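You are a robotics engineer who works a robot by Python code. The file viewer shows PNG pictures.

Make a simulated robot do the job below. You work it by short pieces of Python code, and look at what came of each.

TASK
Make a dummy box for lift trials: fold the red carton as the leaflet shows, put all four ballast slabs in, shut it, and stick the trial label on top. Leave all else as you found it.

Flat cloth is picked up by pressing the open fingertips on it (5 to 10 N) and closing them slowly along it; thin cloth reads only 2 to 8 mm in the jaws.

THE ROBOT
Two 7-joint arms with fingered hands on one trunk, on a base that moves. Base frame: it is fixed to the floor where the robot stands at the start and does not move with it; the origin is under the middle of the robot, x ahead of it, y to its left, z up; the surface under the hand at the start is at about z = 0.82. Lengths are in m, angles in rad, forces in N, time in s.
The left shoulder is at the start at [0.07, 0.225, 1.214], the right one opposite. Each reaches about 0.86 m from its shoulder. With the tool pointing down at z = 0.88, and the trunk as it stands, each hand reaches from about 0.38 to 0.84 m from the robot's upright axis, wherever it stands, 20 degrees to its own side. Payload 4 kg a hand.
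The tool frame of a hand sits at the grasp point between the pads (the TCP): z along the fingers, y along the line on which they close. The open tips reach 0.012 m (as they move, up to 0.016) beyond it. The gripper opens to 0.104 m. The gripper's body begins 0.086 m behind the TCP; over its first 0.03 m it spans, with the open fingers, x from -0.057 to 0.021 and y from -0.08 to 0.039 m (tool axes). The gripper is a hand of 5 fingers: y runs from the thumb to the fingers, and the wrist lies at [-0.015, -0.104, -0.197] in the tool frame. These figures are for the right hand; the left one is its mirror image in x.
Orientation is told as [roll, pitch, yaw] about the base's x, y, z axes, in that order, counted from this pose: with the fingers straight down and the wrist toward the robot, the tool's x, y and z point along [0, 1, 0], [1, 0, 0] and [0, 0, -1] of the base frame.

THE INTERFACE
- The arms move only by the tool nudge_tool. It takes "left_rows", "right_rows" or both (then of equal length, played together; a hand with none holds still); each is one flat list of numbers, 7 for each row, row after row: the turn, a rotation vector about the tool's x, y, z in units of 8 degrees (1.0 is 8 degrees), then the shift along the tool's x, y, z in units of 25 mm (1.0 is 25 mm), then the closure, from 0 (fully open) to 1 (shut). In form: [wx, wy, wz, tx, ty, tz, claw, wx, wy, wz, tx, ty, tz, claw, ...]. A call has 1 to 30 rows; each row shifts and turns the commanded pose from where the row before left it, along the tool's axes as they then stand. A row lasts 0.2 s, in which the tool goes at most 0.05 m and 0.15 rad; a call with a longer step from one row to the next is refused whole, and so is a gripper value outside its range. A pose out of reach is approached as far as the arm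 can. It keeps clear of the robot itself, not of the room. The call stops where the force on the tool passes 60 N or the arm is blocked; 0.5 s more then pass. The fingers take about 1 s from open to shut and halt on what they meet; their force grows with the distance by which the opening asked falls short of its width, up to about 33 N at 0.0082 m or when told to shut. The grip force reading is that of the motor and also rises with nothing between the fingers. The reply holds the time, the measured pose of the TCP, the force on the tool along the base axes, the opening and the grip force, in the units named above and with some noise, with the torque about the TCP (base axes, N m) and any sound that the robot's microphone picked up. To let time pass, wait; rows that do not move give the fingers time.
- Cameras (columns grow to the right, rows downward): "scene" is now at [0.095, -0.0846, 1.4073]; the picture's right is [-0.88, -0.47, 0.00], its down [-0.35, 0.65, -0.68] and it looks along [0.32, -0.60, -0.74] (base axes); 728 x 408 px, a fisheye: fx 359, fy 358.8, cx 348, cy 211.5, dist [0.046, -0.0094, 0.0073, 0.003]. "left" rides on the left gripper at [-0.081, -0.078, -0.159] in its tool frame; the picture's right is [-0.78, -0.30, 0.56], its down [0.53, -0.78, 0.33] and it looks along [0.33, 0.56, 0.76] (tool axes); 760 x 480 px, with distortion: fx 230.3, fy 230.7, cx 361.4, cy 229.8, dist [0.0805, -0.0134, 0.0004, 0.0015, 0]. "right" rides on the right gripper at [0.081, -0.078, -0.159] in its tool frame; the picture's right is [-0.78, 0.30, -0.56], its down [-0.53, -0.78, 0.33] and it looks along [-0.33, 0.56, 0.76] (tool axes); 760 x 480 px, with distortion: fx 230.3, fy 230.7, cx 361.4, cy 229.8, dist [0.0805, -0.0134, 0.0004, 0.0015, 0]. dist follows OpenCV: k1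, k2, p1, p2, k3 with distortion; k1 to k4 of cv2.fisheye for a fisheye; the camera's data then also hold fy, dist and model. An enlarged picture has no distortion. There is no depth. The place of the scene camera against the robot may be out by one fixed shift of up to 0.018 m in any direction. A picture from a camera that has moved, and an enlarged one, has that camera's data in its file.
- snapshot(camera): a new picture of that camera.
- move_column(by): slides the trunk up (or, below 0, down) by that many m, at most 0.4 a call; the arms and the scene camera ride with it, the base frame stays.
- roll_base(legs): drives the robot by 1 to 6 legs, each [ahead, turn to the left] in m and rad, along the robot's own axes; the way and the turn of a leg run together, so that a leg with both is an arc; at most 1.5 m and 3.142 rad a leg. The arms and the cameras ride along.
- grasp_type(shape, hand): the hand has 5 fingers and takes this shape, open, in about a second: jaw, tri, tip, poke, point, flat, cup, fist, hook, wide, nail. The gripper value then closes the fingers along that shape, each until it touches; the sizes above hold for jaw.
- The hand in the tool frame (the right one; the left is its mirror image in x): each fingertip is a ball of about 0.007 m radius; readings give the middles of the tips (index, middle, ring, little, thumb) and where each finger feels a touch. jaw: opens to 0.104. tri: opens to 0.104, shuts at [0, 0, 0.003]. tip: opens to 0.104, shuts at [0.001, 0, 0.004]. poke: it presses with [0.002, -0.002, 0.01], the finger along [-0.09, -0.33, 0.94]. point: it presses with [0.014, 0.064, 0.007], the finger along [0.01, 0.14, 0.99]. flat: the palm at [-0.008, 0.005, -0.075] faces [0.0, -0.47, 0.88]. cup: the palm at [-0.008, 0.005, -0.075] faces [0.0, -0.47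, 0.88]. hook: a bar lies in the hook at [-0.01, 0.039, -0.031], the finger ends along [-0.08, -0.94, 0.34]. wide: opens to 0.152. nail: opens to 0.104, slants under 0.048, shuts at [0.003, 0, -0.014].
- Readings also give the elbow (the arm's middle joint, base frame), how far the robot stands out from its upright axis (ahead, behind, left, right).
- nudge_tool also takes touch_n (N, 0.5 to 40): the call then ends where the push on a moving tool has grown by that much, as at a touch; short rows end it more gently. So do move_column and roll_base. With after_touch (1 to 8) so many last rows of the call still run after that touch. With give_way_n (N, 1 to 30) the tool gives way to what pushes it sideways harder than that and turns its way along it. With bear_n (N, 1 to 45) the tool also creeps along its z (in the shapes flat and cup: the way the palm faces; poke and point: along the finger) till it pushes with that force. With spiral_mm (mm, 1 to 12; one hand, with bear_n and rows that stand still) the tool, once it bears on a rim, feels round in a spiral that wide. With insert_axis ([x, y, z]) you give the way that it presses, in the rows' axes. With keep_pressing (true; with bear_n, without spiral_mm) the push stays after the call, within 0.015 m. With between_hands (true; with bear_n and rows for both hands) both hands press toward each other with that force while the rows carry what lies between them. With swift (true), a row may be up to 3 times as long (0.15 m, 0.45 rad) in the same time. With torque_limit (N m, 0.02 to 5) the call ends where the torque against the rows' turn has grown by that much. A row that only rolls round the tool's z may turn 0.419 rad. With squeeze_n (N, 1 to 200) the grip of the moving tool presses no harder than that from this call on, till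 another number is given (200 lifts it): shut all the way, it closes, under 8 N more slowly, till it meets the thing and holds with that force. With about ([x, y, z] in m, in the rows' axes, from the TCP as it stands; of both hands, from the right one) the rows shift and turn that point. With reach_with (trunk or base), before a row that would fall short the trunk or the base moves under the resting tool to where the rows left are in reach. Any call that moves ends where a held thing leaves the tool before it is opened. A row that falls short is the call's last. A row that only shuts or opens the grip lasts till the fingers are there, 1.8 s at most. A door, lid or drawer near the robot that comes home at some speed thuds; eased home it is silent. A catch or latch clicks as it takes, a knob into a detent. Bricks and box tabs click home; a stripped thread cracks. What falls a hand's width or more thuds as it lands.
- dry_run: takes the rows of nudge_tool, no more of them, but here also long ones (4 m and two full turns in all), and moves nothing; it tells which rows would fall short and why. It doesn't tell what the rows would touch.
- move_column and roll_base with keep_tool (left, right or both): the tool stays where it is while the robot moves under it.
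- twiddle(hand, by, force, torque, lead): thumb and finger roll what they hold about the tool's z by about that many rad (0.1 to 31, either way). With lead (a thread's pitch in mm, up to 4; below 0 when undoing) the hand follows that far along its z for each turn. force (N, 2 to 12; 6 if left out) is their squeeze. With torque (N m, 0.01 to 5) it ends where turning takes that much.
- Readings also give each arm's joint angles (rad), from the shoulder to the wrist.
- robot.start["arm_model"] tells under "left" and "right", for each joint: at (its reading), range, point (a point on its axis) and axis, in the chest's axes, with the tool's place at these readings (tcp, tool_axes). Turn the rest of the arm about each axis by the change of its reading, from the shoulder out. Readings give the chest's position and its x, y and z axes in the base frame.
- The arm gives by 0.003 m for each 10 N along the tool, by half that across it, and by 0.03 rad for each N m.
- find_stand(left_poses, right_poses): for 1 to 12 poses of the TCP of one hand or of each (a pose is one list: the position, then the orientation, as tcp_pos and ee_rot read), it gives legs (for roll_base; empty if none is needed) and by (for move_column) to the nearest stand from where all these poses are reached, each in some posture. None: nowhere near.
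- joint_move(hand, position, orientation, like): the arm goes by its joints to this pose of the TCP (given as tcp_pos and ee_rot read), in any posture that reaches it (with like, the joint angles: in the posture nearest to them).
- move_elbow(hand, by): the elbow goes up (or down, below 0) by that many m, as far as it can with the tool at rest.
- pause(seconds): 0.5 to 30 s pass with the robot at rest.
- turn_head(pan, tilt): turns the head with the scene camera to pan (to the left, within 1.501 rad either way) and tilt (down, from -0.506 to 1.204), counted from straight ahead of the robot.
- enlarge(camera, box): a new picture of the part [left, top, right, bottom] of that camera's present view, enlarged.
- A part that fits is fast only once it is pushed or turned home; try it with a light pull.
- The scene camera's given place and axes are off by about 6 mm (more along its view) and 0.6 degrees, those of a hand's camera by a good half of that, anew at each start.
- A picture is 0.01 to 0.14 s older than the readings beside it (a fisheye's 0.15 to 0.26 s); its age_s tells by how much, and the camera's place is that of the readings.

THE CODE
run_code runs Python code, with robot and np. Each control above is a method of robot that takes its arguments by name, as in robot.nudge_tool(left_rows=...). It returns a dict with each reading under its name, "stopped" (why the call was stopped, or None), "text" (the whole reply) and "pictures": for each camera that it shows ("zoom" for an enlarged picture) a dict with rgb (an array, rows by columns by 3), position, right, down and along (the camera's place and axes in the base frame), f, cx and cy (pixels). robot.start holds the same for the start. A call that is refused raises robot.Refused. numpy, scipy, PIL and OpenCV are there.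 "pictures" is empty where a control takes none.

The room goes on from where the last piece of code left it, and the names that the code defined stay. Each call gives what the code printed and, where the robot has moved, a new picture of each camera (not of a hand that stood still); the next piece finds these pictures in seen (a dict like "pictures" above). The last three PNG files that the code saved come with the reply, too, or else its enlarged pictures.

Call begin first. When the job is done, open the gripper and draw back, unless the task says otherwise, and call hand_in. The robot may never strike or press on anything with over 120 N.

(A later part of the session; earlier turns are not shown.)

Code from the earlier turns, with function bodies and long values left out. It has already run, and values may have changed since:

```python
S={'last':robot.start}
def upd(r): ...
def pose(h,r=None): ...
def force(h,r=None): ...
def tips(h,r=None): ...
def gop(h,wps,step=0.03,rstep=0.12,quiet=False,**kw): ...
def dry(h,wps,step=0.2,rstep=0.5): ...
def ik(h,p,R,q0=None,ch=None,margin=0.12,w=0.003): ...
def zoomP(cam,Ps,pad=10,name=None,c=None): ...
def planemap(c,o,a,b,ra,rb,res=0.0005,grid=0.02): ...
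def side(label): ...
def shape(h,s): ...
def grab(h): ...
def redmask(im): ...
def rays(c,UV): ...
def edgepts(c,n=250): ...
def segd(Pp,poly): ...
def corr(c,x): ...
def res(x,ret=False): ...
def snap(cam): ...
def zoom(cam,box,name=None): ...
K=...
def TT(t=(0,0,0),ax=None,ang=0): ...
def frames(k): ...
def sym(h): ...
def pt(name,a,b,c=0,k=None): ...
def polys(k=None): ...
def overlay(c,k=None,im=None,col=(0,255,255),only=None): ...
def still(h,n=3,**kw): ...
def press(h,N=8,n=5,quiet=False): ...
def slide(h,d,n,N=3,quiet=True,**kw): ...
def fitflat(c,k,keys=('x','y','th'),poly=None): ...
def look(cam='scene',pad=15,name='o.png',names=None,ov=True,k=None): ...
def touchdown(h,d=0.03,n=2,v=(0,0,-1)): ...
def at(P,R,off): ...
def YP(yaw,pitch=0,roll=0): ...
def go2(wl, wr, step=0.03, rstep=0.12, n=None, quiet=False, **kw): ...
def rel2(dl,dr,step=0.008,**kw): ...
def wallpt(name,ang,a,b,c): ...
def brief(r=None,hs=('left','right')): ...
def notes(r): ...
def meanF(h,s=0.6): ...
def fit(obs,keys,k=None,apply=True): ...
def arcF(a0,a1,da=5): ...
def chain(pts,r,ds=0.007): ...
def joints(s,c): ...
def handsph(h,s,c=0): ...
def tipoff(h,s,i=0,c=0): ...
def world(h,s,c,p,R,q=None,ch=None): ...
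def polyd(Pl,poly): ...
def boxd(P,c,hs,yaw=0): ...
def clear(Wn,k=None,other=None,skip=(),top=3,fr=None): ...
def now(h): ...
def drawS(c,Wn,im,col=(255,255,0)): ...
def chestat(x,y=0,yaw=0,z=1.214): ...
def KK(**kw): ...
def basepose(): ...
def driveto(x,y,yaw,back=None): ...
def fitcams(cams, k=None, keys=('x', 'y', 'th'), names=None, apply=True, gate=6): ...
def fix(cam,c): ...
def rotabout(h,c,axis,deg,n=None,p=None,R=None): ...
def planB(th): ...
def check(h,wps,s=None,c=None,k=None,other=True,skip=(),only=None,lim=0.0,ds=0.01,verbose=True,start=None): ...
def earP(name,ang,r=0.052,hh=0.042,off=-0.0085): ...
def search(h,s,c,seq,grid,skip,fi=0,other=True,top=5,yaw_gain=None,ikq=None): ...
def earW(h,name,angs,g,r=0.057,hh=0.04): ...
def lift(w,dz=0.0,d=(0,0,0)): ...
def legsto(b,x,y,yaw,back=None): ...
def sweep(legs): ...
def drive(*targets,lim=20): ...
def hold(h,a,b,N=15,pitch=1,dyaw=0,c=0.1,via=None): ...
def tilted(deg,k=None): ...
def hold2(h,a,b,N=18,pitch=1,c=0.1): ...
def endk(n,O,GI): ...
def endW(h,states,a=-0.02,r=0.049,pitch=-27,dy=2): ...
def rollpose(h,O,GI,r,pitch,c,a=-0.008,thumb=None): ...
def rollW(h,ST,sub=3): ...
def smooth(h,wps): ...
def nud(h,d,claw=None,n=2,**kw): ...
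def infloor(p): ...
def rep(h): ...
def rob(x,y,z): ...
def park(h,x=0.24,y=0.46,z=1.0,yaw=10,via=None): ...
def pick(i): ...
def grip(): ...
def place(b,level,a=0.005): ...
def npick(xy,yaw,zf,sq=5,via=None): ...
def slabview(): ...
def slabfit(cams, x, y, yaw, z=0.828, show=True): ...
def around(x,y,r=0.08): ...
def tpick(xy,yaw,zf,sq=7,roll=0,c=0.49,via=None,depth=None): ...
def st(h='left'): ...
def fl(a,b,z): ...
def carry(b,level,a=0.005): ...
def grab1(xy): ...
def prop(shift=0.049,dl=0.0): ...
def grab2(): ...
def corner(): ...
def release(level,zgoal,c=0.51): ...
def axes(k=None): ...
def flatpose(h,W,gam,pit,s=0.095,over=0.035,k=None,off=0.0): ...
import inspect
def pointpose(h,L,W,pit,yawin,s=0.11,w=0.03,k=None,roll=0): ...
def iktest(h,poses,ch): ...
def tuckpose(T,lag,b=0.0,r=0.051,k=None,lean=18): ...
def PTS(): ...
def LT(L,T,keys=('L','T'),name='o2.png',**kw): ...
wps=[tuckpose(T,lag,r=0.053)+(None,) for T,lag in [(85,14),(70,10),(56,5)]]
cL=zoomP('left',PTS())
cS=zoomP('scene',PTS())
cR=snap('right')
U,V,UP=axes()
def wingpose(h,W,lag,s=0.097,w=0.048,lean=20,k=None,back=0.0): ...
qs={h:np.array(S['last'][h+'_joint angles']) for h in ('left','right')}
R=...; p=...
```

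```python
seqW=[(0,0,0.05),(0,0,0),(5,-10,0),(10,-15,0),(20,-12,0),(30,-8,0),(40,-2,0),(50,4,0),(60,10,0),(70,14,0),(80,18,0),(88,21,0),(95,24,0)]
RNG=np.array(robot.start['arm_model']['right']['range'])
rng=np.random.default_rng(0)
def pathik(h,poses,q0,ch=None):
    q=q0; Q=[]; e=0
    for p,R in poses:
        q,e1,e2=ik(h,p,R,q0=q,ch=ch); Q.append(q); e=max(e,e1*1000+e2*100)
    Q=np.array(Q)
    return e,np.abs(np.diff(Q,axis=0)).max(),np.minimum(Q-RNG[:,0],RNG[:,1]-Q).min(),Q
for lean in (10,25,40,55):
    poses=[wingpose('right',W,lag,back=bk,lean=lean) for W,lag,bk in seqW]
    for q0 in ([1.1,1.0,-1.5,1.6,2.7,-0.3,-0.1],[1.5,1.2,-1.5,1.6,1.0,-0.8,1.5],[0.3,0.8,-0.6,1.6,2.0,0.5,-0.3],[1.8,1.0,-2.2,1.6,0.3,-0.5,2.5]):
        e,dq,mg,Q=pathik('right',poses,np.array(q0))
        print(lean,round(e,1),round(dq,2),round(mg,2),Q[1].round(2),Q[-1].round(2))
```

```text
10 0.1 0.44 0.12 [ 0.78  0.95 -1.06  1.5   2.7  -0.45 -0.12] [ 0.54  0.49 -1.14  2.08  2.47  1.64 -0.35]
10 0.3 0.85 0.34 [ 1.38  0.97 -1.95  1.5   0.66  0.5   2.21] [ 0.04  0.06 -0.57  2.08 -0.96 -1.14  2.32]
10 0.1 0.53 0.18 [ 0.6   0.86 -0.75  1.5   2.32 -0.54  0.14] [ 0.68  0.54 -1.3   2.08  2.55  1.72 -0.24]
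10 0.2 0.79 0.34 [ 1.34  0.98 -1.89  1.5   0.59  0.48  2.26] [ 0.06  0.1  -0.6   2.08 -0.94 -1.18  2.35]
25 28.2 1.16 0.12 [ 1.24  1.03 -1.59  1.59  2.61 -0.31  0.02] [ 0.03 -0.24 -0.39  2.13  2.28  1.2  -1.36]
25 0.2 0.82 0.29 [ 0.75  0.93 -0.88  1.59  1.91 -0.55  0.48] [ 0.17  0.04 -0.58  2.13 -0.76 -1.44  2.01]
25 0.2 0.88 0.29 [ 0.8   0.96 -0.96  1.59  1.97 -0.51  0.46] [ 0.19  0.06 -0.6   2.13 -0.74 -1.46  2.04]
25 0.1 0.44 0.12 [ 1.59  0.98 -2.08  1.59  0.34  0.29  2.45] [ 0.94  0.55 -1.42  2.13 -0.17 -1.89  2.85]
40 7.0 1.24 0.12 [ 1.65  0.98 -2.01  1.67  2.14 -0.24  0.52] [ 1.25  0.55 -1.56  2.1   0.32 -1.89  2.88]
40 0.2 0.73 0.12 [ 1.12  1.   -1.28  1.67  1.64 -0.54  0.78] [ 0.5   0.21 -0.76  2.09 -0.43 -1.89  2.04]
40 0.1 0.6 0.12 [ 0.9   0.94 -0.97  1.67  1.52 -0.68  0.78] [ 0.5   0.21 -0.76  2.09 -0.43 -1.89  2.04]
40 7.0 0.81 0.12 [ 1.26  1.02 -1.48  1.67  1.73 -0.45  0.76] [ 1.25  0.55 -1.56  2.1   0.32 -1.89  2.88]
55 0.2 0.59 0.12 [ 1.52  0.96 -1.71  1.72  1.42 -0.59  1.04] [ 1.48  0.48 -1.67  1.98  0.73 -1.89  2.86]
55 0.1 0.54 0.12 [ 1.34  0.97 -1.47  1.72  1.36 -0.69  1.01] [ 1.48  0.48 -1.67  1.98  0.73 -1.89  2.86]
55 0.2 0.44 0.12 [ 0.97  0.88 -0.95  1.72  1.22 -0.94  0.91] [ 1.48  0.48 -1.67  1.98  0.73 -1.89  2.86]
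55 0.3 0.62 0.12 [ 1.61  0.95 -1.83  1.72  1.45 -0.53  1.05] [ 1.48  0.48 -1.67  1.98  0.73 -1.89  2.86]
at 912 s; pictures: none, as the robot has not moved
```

```python
LEAN=30
pl_,Rl_=wingpose('left',0,0,back=0.07,lean=LEAN); pr_,Rr_=wingpose('right',0,0,back=0.07,lean=LEAN)
wl_=[(pl_+V*0.03,Rl_),(pl_,Rl_)]; wr_=[(pose('right')[0]-V*0.07,pose('right')[1]),(pr_-V*0.03,Rr_),(pr_,Rr_)]
print(check('left',wl_,s='tri',c=0.6,lim=10),check('right',wr_,s='tri',c=0.6,lim=10))
gop('left',[(p,R,0.6) for p,R in wl_]); gop('right',[(p,R,0.6) for p,R in wr_])
for h in ('left','right'):
    print(h,S['last'][h+'_joint angles'],S['last'][h+'_elbow'])
    dry(h,[wingpose(h,W,lag,back=bk,lean=LEAN) for W,lag,bk in seqW])
```

```text
check left ik -0.0 [(47.8, 'indexT', 'WL'), (100.1, 'indexT', 'L'), (105.3, 'indexT', 'T'), (113.3, 'thumbT', 'tray')]
check right ik -0.0 [(47.8, 'indexT', 'WR'), (100.1, 'indexT', 'L'), (105.3, 'indexT', 'T'), (155.2, 'middleT', 'OR')]
True True
  left [0.5129 0.3024 1.0238] rpy [-60.    3.4  16.9] F [-0.7 -0.4  0.9] w 0.0425 tri touch None
  right [ 0.6366 -0.111   1.0244] rpy [60.1  3.4 16.7] F [ 1.1  0.3 -0.3] w 0.0419 tri touch None
left [1.164, 1.126, -1.333, 1.616, 2.192, -0.49, 0.377] [0.3675, 0.4817, 1.1541]
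every row is in reach
left fingertips at the last pose, as now bent (base frame): [[0.659, 0.044, 0.996], [0.649, 0.049, 0.982], [0.582, 0.043, 1.001], [0.571, 0.047, 0.995], [0.629, -0.004, 0.99]]
right [0.976, 1.086, -1.058, 1.574, 2.079, -0.616, 0.401] [0.232, -0.5321, 1.1274]
every row is in reach
right fingertips at the last pose, as now bent (base frame): [[0.628, -0.207, 0.995], [0.618, -0.209, 0.982], [0.555, -0.187, 1.001], [0.542, -0.189, 0.995], [0.611, -0.153, 0.99]]
at 920 s; pictures: scene, right, left
```

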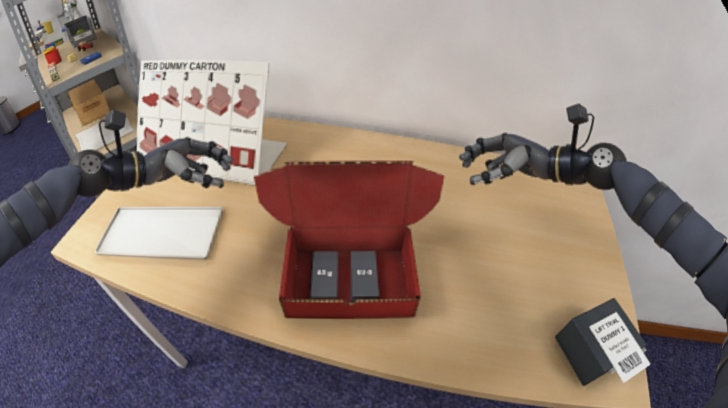

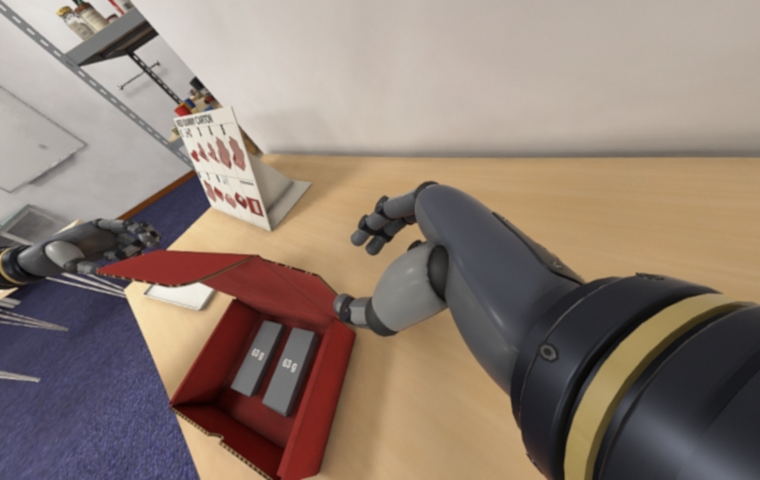

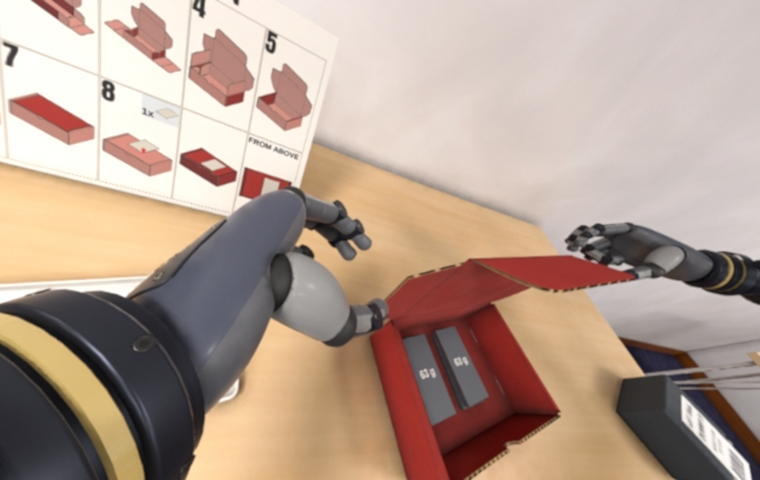

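```python
upd(robot.move_elbow(hand='left',by=-0.065)); upd(robot.move_elbow(hand='right',by=-0.04))
for h in ('left','right'): print(h,S['last'][h+'_joint angles'],S['last'][h+'_elbow'])
def cams(): return [snap('left'),zoomP('scene',PTS()),snap('right')]
fitcams(cams(),keys=('L','T','x','y','th'))
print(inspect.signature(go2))
go2([wingpose('left',0,0,back=0.03,lean=LEAN)+(0.6,),wingpose('left',0,0,lean=LEAN)+(0.6,)],[wingpose('right',0,0,back=0.03,lean=LEAN)+(0.6,),wingpose('right',0,0,lean=LEAN)+(0.6,)],step=0.015)
look('left',name='o2.png'); look('right',name='o3.png'); look('scene',name='o1.png')
```

```text
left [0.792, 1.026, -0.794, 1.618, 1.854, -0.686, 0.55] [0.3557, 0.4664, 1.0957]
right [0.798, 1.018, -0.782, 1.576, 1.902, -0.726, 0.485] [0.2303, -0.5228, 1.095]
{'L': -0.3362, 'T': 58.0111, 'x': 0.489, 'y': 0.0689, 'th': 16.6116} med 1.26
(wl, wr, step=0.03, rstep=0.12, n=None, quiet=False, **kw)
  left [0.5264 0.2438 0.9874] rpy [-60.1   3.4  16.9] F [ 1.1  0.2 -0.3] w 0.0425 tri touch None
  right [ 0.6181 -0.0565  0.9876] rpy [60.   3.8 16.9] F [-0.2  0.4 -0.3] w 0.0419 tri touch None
at 924 s; pictures: scene, right, left, o2.png, o3.png, o1.png
```

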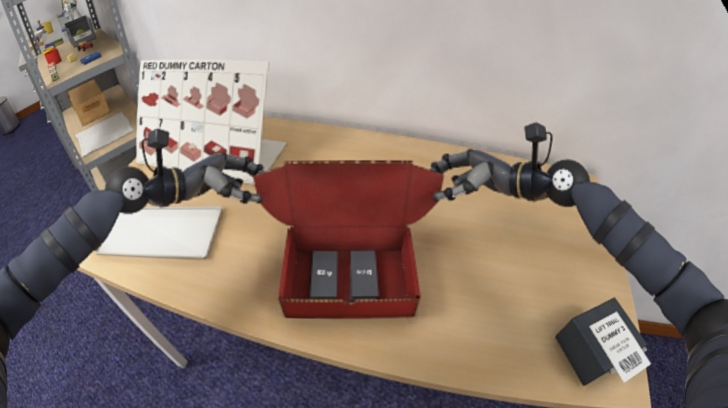

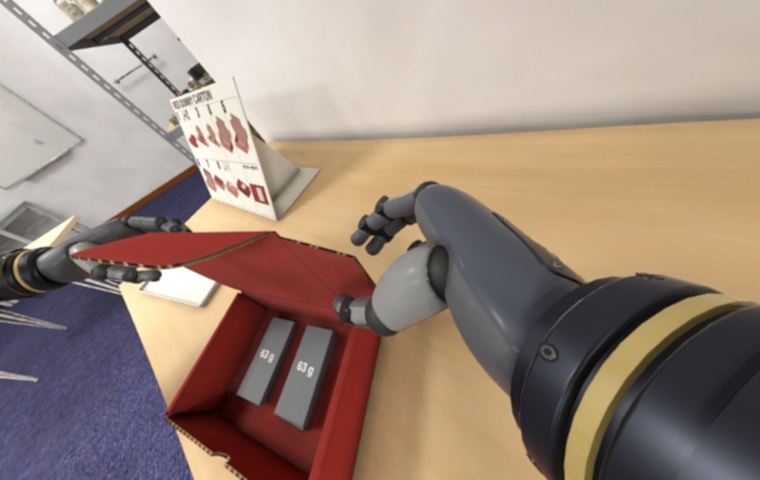

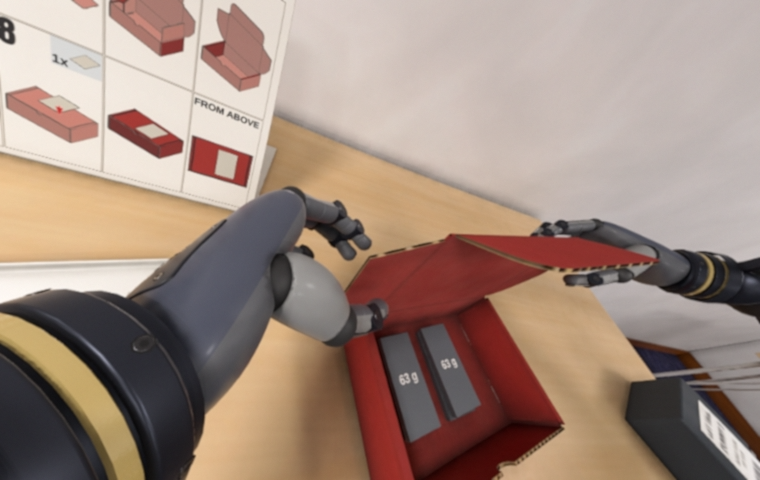

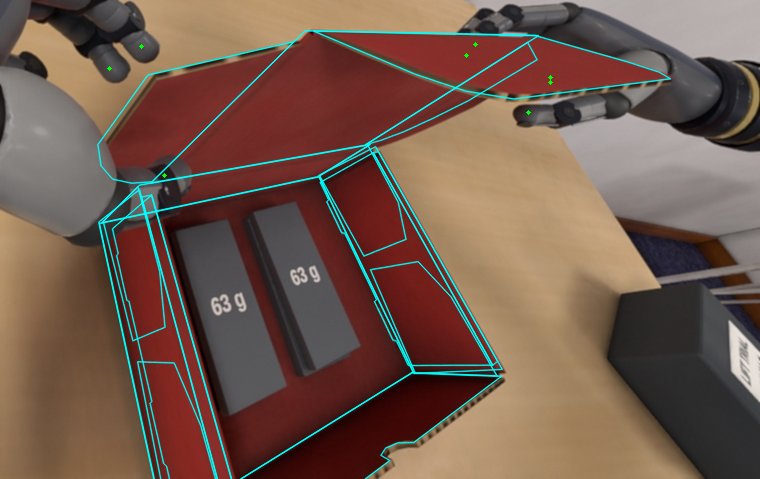

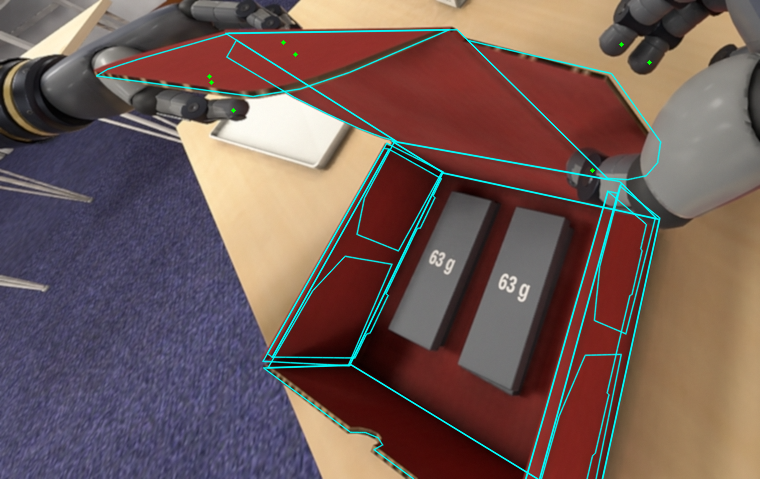

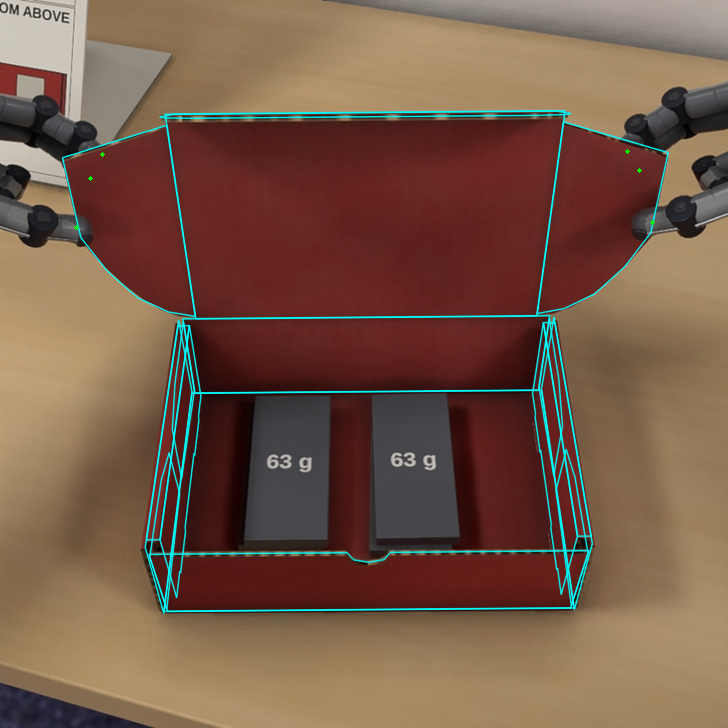

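```python
WW=0.046
def wings(seq,claw=None,step=0.006,rstep=0.07,**kw):
    go2([wingpose('left',W,lag,w=WW,lean=LEAN)+(claw,) for W,lag in seq],[wingpose('right',W,lag,w=WW,lean=LEAN)+(claw,) for W,lag in seq],step=step,rstep=rstep,**kw)
    for h in ('left','right'):
        W,lag=seq[-1]; print('   err',h,((pose(h)[0]-wingpose(h,W,lag,w=WW,lean=LEAN)[0])@np.column_stack([U,V,UP])*1000).round(1),'F',(force(h)@np.column_stack([U,V,UP])).round(1),S['last'][h+'_ft_torque'],S['last'][h+'_joint angles'])
wings([(0,0)],claw=0.7)
wings([(0,0),(0,0),(0,0),(0,0)],claw=1.0,squeeze_n=25)
wings([(5,-10),(10,-18),(18,-20),(25,-17)])
fitcams(cams(),k=KK(WL=15,WR=15),keys=('L','WL','WR','x','y','th'),apply=False)
look('scene',name='o1.png',k=KK(WL=25,WR=25))
```

```text
left [0.5297 0.243  0.99  ] rpy [-60.    3.9  16.3] F [-0.1  0.1 -0.8] w 0.0342 tri touch None
  right [ 0.6177 -0.0548  0.9882] rpy [60.1  4.  16.3] F [-0.1 -0.7 -0.2] w 0.0326 tri touch None
   err left [1.2 1.  1.8] F [-0.1  0.1 -0.8] [-0.02, 0.0, -0.02] [0.796, 0.92, -0.89, 1.653, 1.656, -0.588, 0.709]
   err right [ 0.4 -1.   0. ] F [-0.3 -0.6 -0.2] [0.0, 0.06, 0.01] [0.789, 0.932, -0.88, 1.632, 1.71, -0.599, 0.649]
  left [0.5294 0.2403 0.9879] rpy [-60.    4.   16.3] F [ 0.6  0.6 -0.7] w 0.0041 tri touch [[-0.0092, 0.0007, 0.005], None, None, None, None]
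  right [ 0.6174 -0.0532  0.9885] rpy [60.2  3.3 16.8] F [ 1.  -0.   0.7] w 0.0 tri touch [None, [-0.0091, -0.0002, 0.0052], None, None, [0.0, -0.0025, 0.0046]]
   err left [ 0.1 -1.6 -0.3] F [ 0.8  0.4 -0.7] [-0.02, 0.05, 0.01] [0.789, 0.922, -0.892, 1.658, 1.651, -0.581, 0.712]
   err right [0.5 0.6 0.3] F [ 0.9 -0.3  0.7] [-0.02, -0.02, 0.02] [0.784, 0.929, -0.874, 1.632, 1.721, -0.6, 0.627]
  left [0.5099 0.2324 0.9897] rpy [-57.4   2.8  58.7] F [ 0.1  0.4 -0.9] w 0.0 tri touch [[-0.0071, -0.0024, 0.0029], [0.0097, 0.0018, 0.0017], None, None, [0.001, -0.0031, 0.0034]]
  right [ 0.5942 -0.0545  0.9908] rpy [ 57.    2.3 -25.8] F [ 0.4 -0.1  2.3] w 0.0 tri touch [[0.0047, 0.0014, 0.0025], [-0.0107, 0.0021, 0.0038], None, None, [-0.0008, -0.0023, 0.004]]
   err left [0.9 1.6 0.1] F [ 0.2  0.3 -0.9] [-0.01, 0.04, -0.12] [0.482, 0.742, -0.707, 2.145, 0.119, -1.141, 2.122]
   err right [-0.3  0.8  1.2] F [ 0.3 -0.2  2.3] [-0.02, -0.07, 0.16] [0.504, 0.791, -0.726, 2.142, 0.148, -1.11, 2.136]
{'L': 3.8933, 'WL': 7.7773, 'WR': 5.9439, 'x': 0.4855, 'y': 0.0661, 'th': 16.7604} med 2.4
at 928 s; pictures: scene, right, left, o1.png
```

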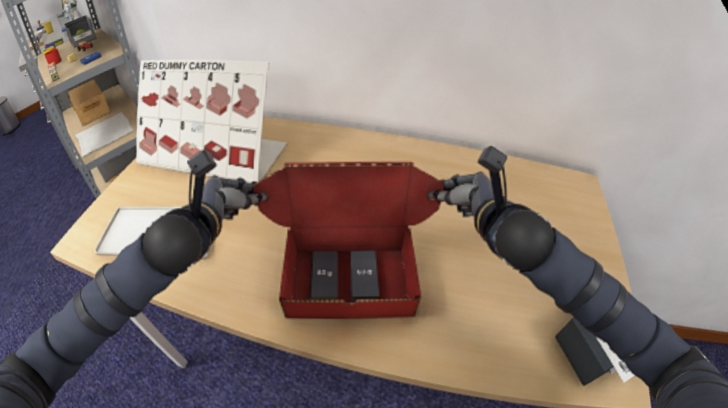

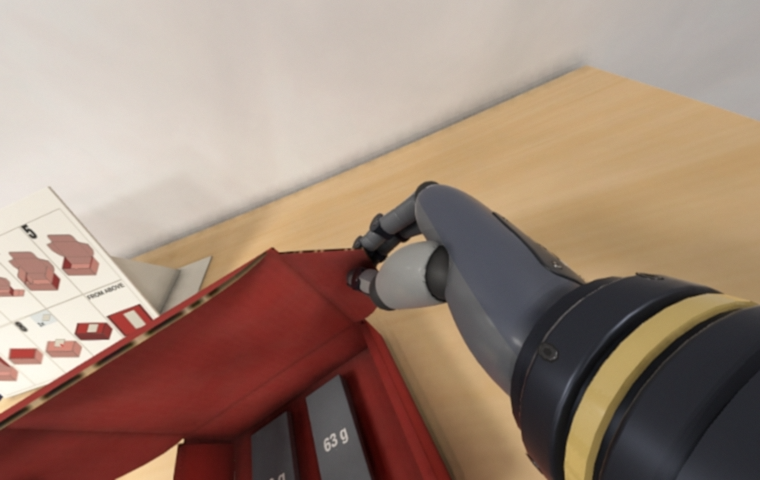

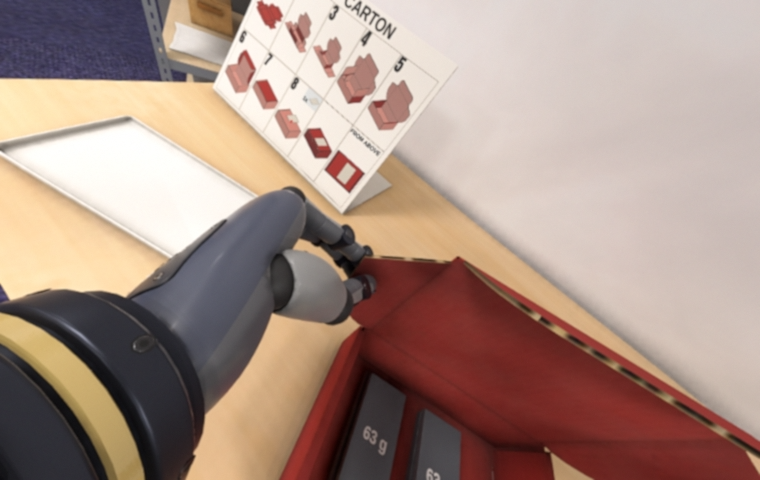

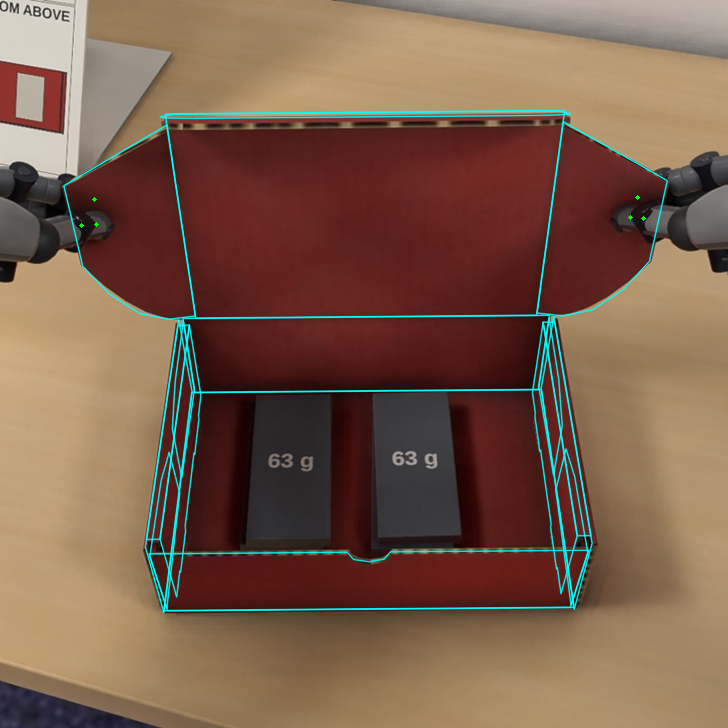

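```python
wings([(35,-13),(45,-8),(55,-2),(65,4)])
look('scene',name='o1.png',k=KK(WL=65,WR=65))
```

```text
left [0.493  0.2011 0.9908] rpy [-57.2   1.9  78.3] F [-0.3  4.  -0.4] w 0.0 tri touch [[-0.0085, 0.0006, 0.005], [0.0112, 0.0001, 0.0015], None, None, [0.0, -0.0022, 0.0017]]
  right [ 0.5659 -0.0422  0.9904] rpy [ 56.7   1.9 -44.5] F [ 1.  -3.1  1.2] w 0.0 tri touch [[0.0091, 0.0019, 0.004], [-0.0077, 0.001, 0.0044], None, None, [0.001, -0.0013, 0.0029]]
   err left [-1.4 -0.4 -0.3] F [ 0.8  3.9 -0.4] [0.03, -0.05, 0.1] [0.478, 0.459, -0.822, 2.189, -0.3, -1.627, 2.26]
   err right [-1.1 -2.5 -0.7] F [ 0.1 -3.3  1.2] [-0.07, -0.09, -0.04] [0.487, 0.525, -0.81, 2.204, -0.232, -1.588, 2.267]
at 931 s; pictures: scene, right, left, o1.png
```

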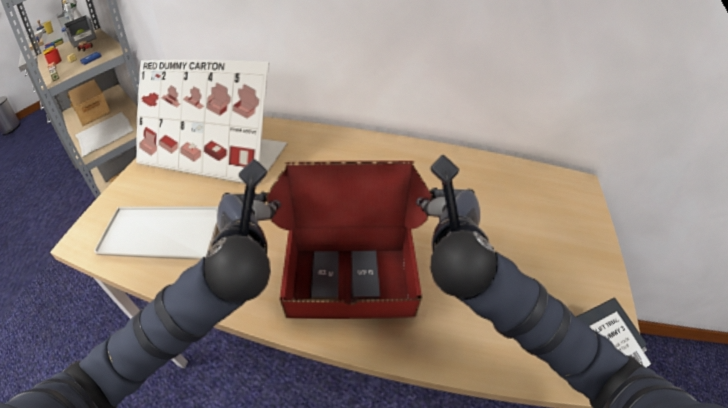

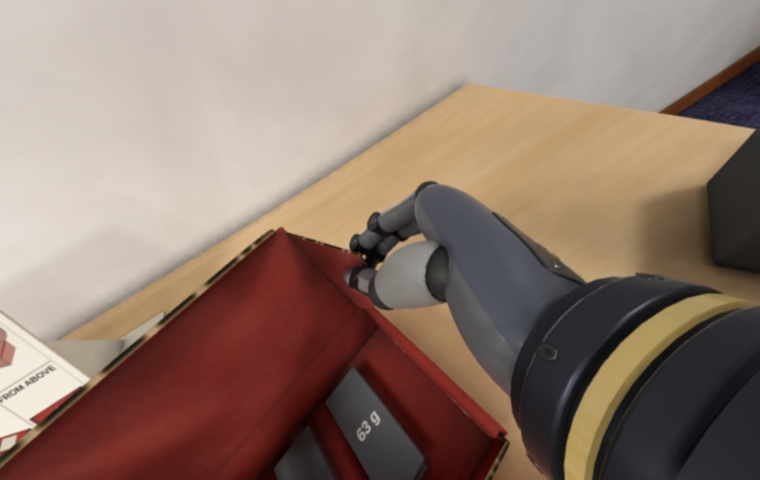

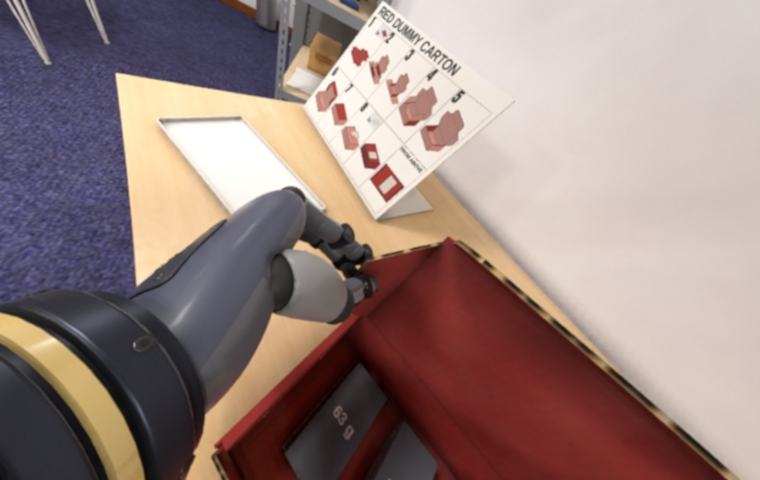

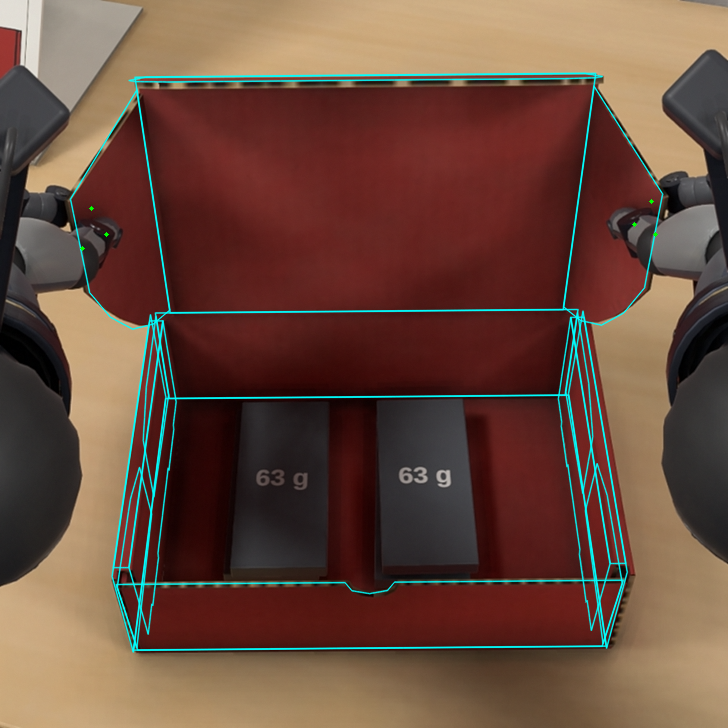

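```python
wings([(74,11),(83,18),(92,25)],squeeze_n=14)
look('scene',name='o1.png',k=KK(WL=92,WR=92))
```

```text
left [0.4963 0.1839 0.991 ] rpy [-56.3   1.3  84.5] F [-3.1  6.4 -0.8] w 0.0 tri touch [[-0.0136, 0.0012, 0.0064], [0.0084, -0.0045, 0.0036], None, None, [-0.0029, -0.0073, -0.0021]]
  right [ 0.5556 -0.0218  0.9901] rpy [ 56.    1.7 -50.8] F [ 3.2 -7.3 -0.4] w 0.0 tri touch [[0.0092, 0.0026, 0.006], [-0.0033, 0.0022, 0.0104], None, None, [0.0013, -0.0061, -0.0047]]
   err left [ 1.3  3.5 -0.4] F [-1.2  7.  -0.8] [-0.06, 0.05, 0.3] [0.508, 0.333, -0.878, 2.131, -0.428, -1.768, 2.269]
   err right [-0.7 -1.4 -1.3] F [ 1.  -7.9 -0.4] [-0.19, -0.02, -0.28] [0.527, 0.393, -0.883, 2.152, -0.363, -1.752, 2.295]
at 932 s; pictures: scene, right, left, o1.png
```

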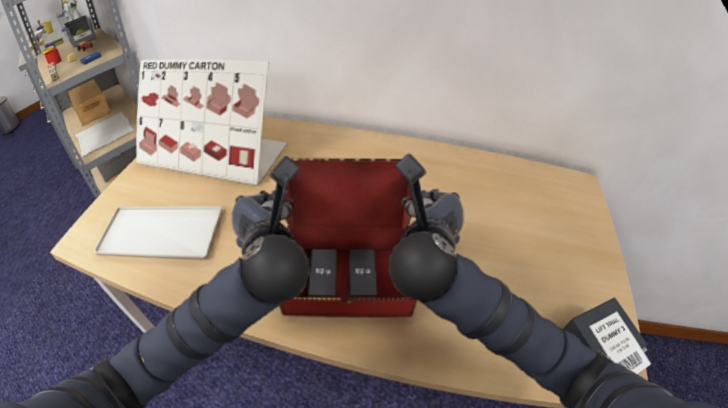

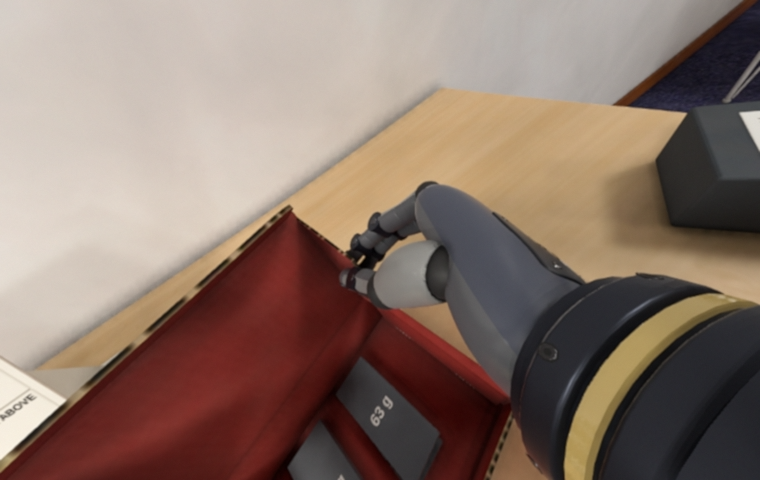

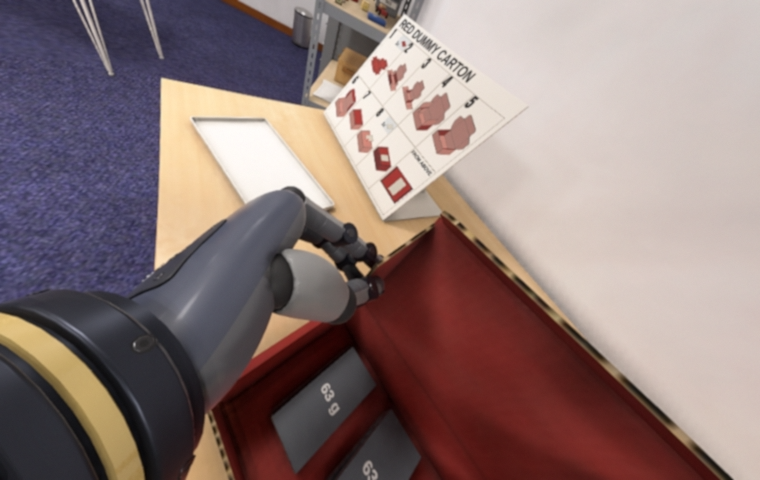

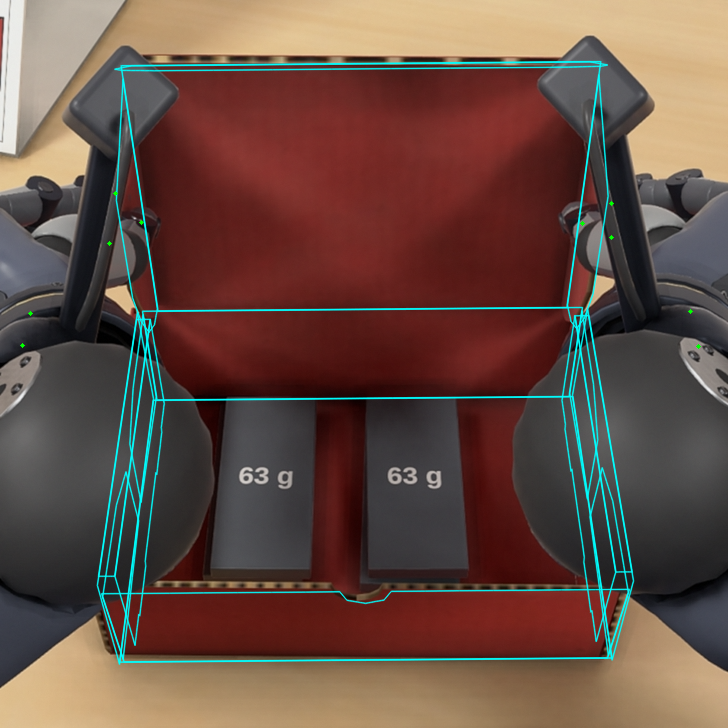

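```python
wings([(80,18),(68,12),(56,6)])
wings([(56,6),(56,6),(56,6)],claw=0.65,squeeze_n=200)
def wb(h,W,lag,bk,out=0):
    p,R=wingpose(h,W,lag,w=WW,lean=LEAN,back=bk); return p+V*out*(1 if h=='left' else -1),R,0.65
go2([wb('left',56,6,0.04),wb('left',56,30,0.07,0.06)],[wb('right',56,6,0.04),wb('right',56,30,0.07,0.06)],step=0.02)
K.update(WL=55,WR=55)
fitcams(cams(),keys=('L','T','WL','WR','x','y','th'))
look('left',name='o2.png'); look('right',name='o3.png'); look('scene',name='o1.png')
```

```text
left [0.4964 0.2056 0.9907] rpy [-57.2   2.5  65.6] F [-1.2  2.4 -0.9] w 0.0 tri touch [[-0.0127, -0.0014, 0.0049], [0.0091, -0.0047, 0.0027], None, None, [-0.0022, -0.0058, 0.0023]]
  right [ 0.5721 -0.0414  0.992 ] rpy [ 57.5   2.4 -32.9] F [ 0.3 -2.7 -1.1] w 0.0 tri touch [[0.009, 0.002, 0.0052], [-0.0052, 0.0003, 0.0081], None, None, [0.0017, -0.0029, 0.0011]]
   err left [-0.7 -3.8 -0.1] F [-0.4  2.7 -0.9] [-0.06, 0.09, 0.11] [0.461, 0.609, -0.75, 2.208, -0.073, -1.367, 2.182]
   err right [1.2 3.3 1.2] F [-0.5 -2.7 -1.1] [-0.06, -0.01, -0.04] [0.482, 0.67, -0.763, 2.211, -0.037, -1.333, 2.217]
  left [0.4972 0.2089 0.9911] rpy [-57.1   2.4  66.5] F [-0.   0.9  0.2] w 0.0254 tri touch None
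  right [ 0.5709 -0.0435  0.9914] rpy [ 57.1   2.7 -33.4] F [-0.4  0.4 -0.2] w 0.029 tri touch None
   err left [ 0.9 -0.9  0.3] F [0.2 0.8 0.2] [-0.01, 0.01, -0.02] [0.473, 0.616, -0.759, 2.21, -0.073, -1.384, 2.196]
   err right [-0.6  1.6  0.6] F [-0.3  0.5 -0.2] [0.0, -0.01, 0.01] [0.48, 0.67, -0.759, 2.213, -0.031, -1.346, 2.217]
  left [0.4408 0.315  1.0285] rpy [-58.    3.1  42.6] F [ 1.5 -0.4  0. ] w 0.037 tri touch None
  right [ 0.5829 -0.1637  1.0272] rpy [58.2  3.2 -9.5] F [0.3 0.3 0.2] w 0.0359 tri touch None
{'L': -0.0341, 'T': 59.2798, 'WL': 54.2093, 'WR': 59.1388, 'x': 0.4946, 'y': 0.0661, 'th': 16.8281} med 1.13
at 937 s; pictures: scene, right, left, o2.png, o3.png, o1.png
```

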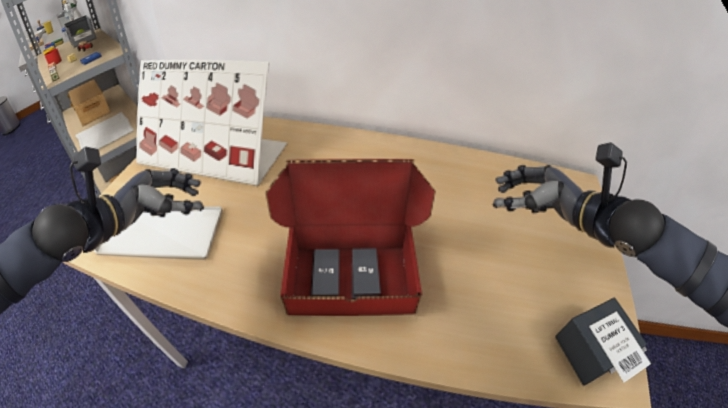

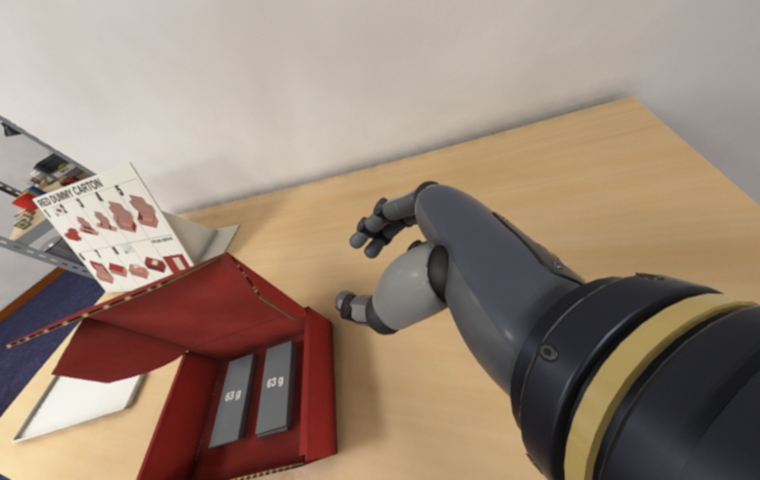

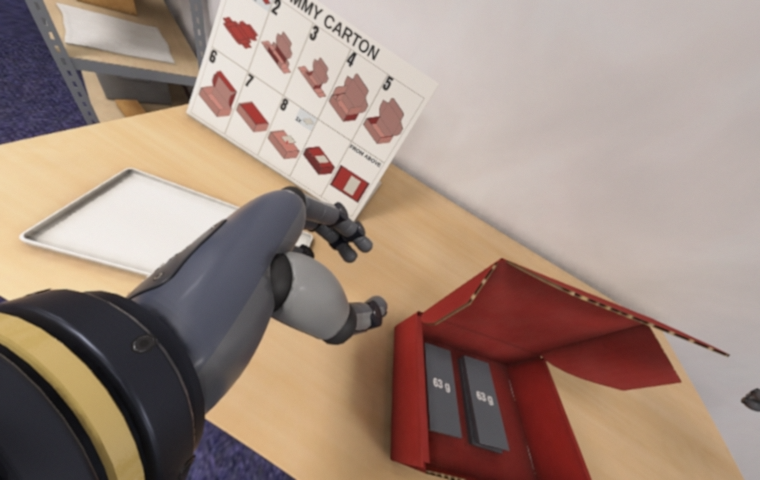

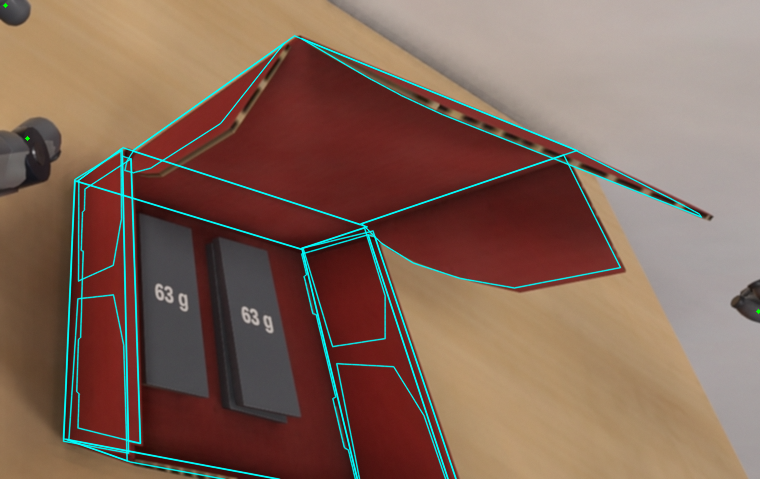

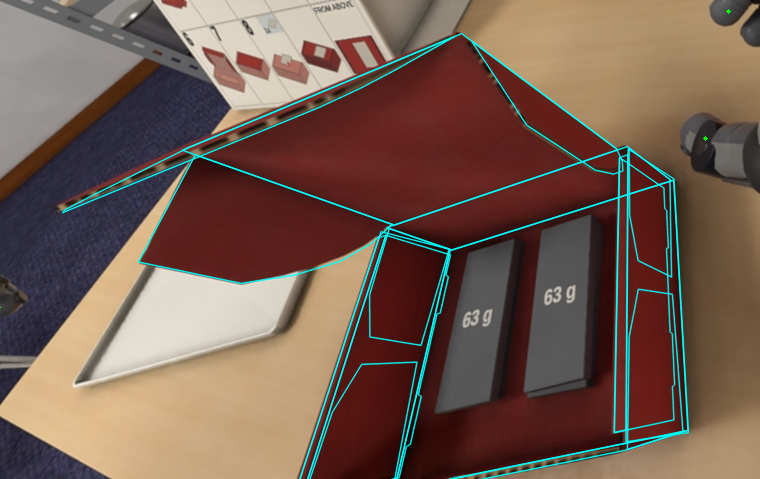

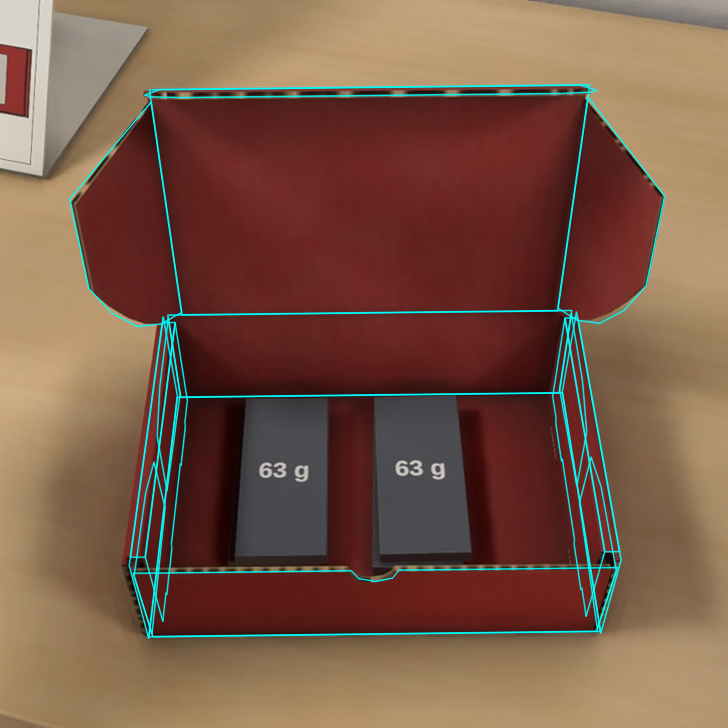

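```python
K.update(WL=58,WR=58,y=0.0673)
U,V,UP=axes()
def pushpose(h,L,b,s=0.118,w=0.02,lean=38,Wh=0,k=None):
    k=k or K; U,V,UP=axes(k)
    sg=1 if h=='left' else -1
    kk=dict(k); kk['L']=L
    C=pt('L',s,sg*b,w,kk)
    a=np.radians(Wh); l=np.radians(lean)
    d=sg*np.cos(a)*V-np.sin(a)*U; yt=sg*np.sin(a)*V+np.cos(a)*U
    zt=-d*np.cos(l)-UP*np.sin(l)
    R=np.column_stack([np.cross(yt,zt),yt,zt])
    return C-R@np.array([-sg*0.008,0.007,0.004]),R
qs={h:np.array(S['last'][h+'_joint angles']) for h in ('left','right')}
for L,b,W in [(0,0.16,58),(0,0.135,58),(0,0.1125,92),(20,0.1125,92),(40,0.1125,92),(60,0.1125,92),(66,0.1125,92),(72,0.1125,92)]:
    o=[]
    for h in ('left','right'):
        p,R=pushpose(h,L,b,Wh=5)
        q,e1,e2=ik(h,p,R,q0=qs[h]); qs[h]=q
        o.append((round(e1*1000,1),q.round(2),clear(world(h,'tri',1.0,p,R,q),KK(L=L,WL=W,WR=W),top=4)))
    print(L,b,o[0],o[1][0])
```

```text
0 0.16 (np.float64(0.1), array([ 0.69,  0.98, -0.75,  1.89,  1.19, -0.68,  1.08]), [(23.5, 'thumbT', 'WL'), (50.4, 'indexT', 'L'), (62.6, 'indexT', 'T'), (109.2, 'middleT', 'GL')]) 0.1
0 0.135 (np.float64(0.0), array([ 0.7 ,  0.92, -0.76,  1.9 ,  1.09, -0.71,  1.16]), [(2.2, 'thumbT', 'WL'), (27.9, 'indexT', 'L'), (42.9, 'indexT', 'T'), (99.6, 'middleT', 'GL')]) 0.0
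0 0.1125 (np.float64(0.0), array([ 0.71,  0.86, -0.77,  1.91,  1.01, -0.75,  1.23]), [(0.1, 'indexT', 'WL'), (12.3, 'indexT', 'L'), (26.2, 'index', 'T'), (95.5, 'middleT', 'GL')]) 0.0
20 0.1125 (np.float64(0.0), array([ 0.6 ,  0.93, -0.74,  2.05,  0.91, -0.73,  1.32]), [(0.1, 'indexT', 'WL'), (11.5, 'indexT', 'L'), (27.7, 'index', 'T'), (83.9, 'middleT', 'GL')]) 0.0
40 0.1125 (np.float64(0.0), array([ 0.46,  0.97, -0.72,  2.14,  0.8 , -0.68,  1.39]), [(0.1, 'indexT', 'WL'), (10.9, 'indexT', 'L'), (29.9, 'indexT', 'T'), (59.5, 'middleT', 'GL')]) 0.0
60 0.1125 (np.float64(0.0), array([ 0.33,  0.97, -0.71,  2.15,  0.69, -0.6 ,  1.41]), [(0.1, 'indexT', 'WL'), (10.9, 'indexT', 'L'), (25.5, 'middleT', 'GL'), (25.5, 'middleT', 'OL')]) 0.0
66 0.1125 (np.float64(0.0), array([ 0.29,  0.97, -0.71,  2.15,  0.66, -0.58,  1.41]), [(0.1, 'indexT', 'WL'), (11.0, 'indexT', 'L'), (14.3, 'middleT', 'GL'), (14.3, 'middleT', 'OL')]) 0.0
72 0.1125 (np.float64(0.0), array([ 0.27,  0.96, -0.72,  2.13,  0.64, -0.55,  1.41]), [(0.1, 'indexT', 'WL'), (3.9, 'middleT', 'GL'), (3.9, 'middleT', 'OL'), (9.4, 'middleT', 'IL')]) 0.0
at 937 s; pictures: none, as the robot has not moved
```

```python
def both(seq,step=0.008,claw=None,**kw):
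    go2([pushpose('left',L,b,Wh=5)+(claw,) for L,b in seq],[pushpose('right',L,b,Wh=5)+(claw,) for L,b in seq],step=step,quiet=True,**kw)
    M=np.column_stack([U,V,UP])
    for h in ('left','right'):
        L,b=seq[-1]; print('   ',h,'err',((pose(h)[0]-pushpose(h,L,b,Wh=5)[0])@M*1000).round(1),'F',(force(h)@M).round(1),'tip',infloor(tips(h)[0]),S['last'].get(h+'_touch'))
both([(0,0.17)],step=0.025,claw=1.0,squeeze_n=12)
both([(0,0.14)],step=0.012)
both([(0,0.116)],step=0.004)
look('scene',name='o1.png',k=KK(WL=88,WR=88))
```

```text
left err [-0.7 -2.9 -0. ] F [-0.5 -0.5  0.9] tip [0.0638 0.1663 0.1883] None
    right err [ 1.5  0.  -1.3] F [ 0.2 -0.6 -0.6] tip [ 0.0654 -0.1696  0.1867] None
    left err [ 0.4  1.1 -0.1] F [1.6 0.3 0.9] tip [0.0636 0.1411 0.1873] None
    right err [-0.1 -0.8  0.2] F [0.3 0.6 0. ] tip [ 0.0634 -0.1393  0.1891] None
    left err [-1.1  2.6 -0.7] F [ 1.   2.8 -0.5] tip [0.0603 0.1192 0.1873] None
    right err [-0.3  0.6  1.4] F [-0.5 -2.8  0.6] tip [ 0.0636 -0.1147  0.1896] None
at 943 s; pictures: scene, right, left, o1.png
```

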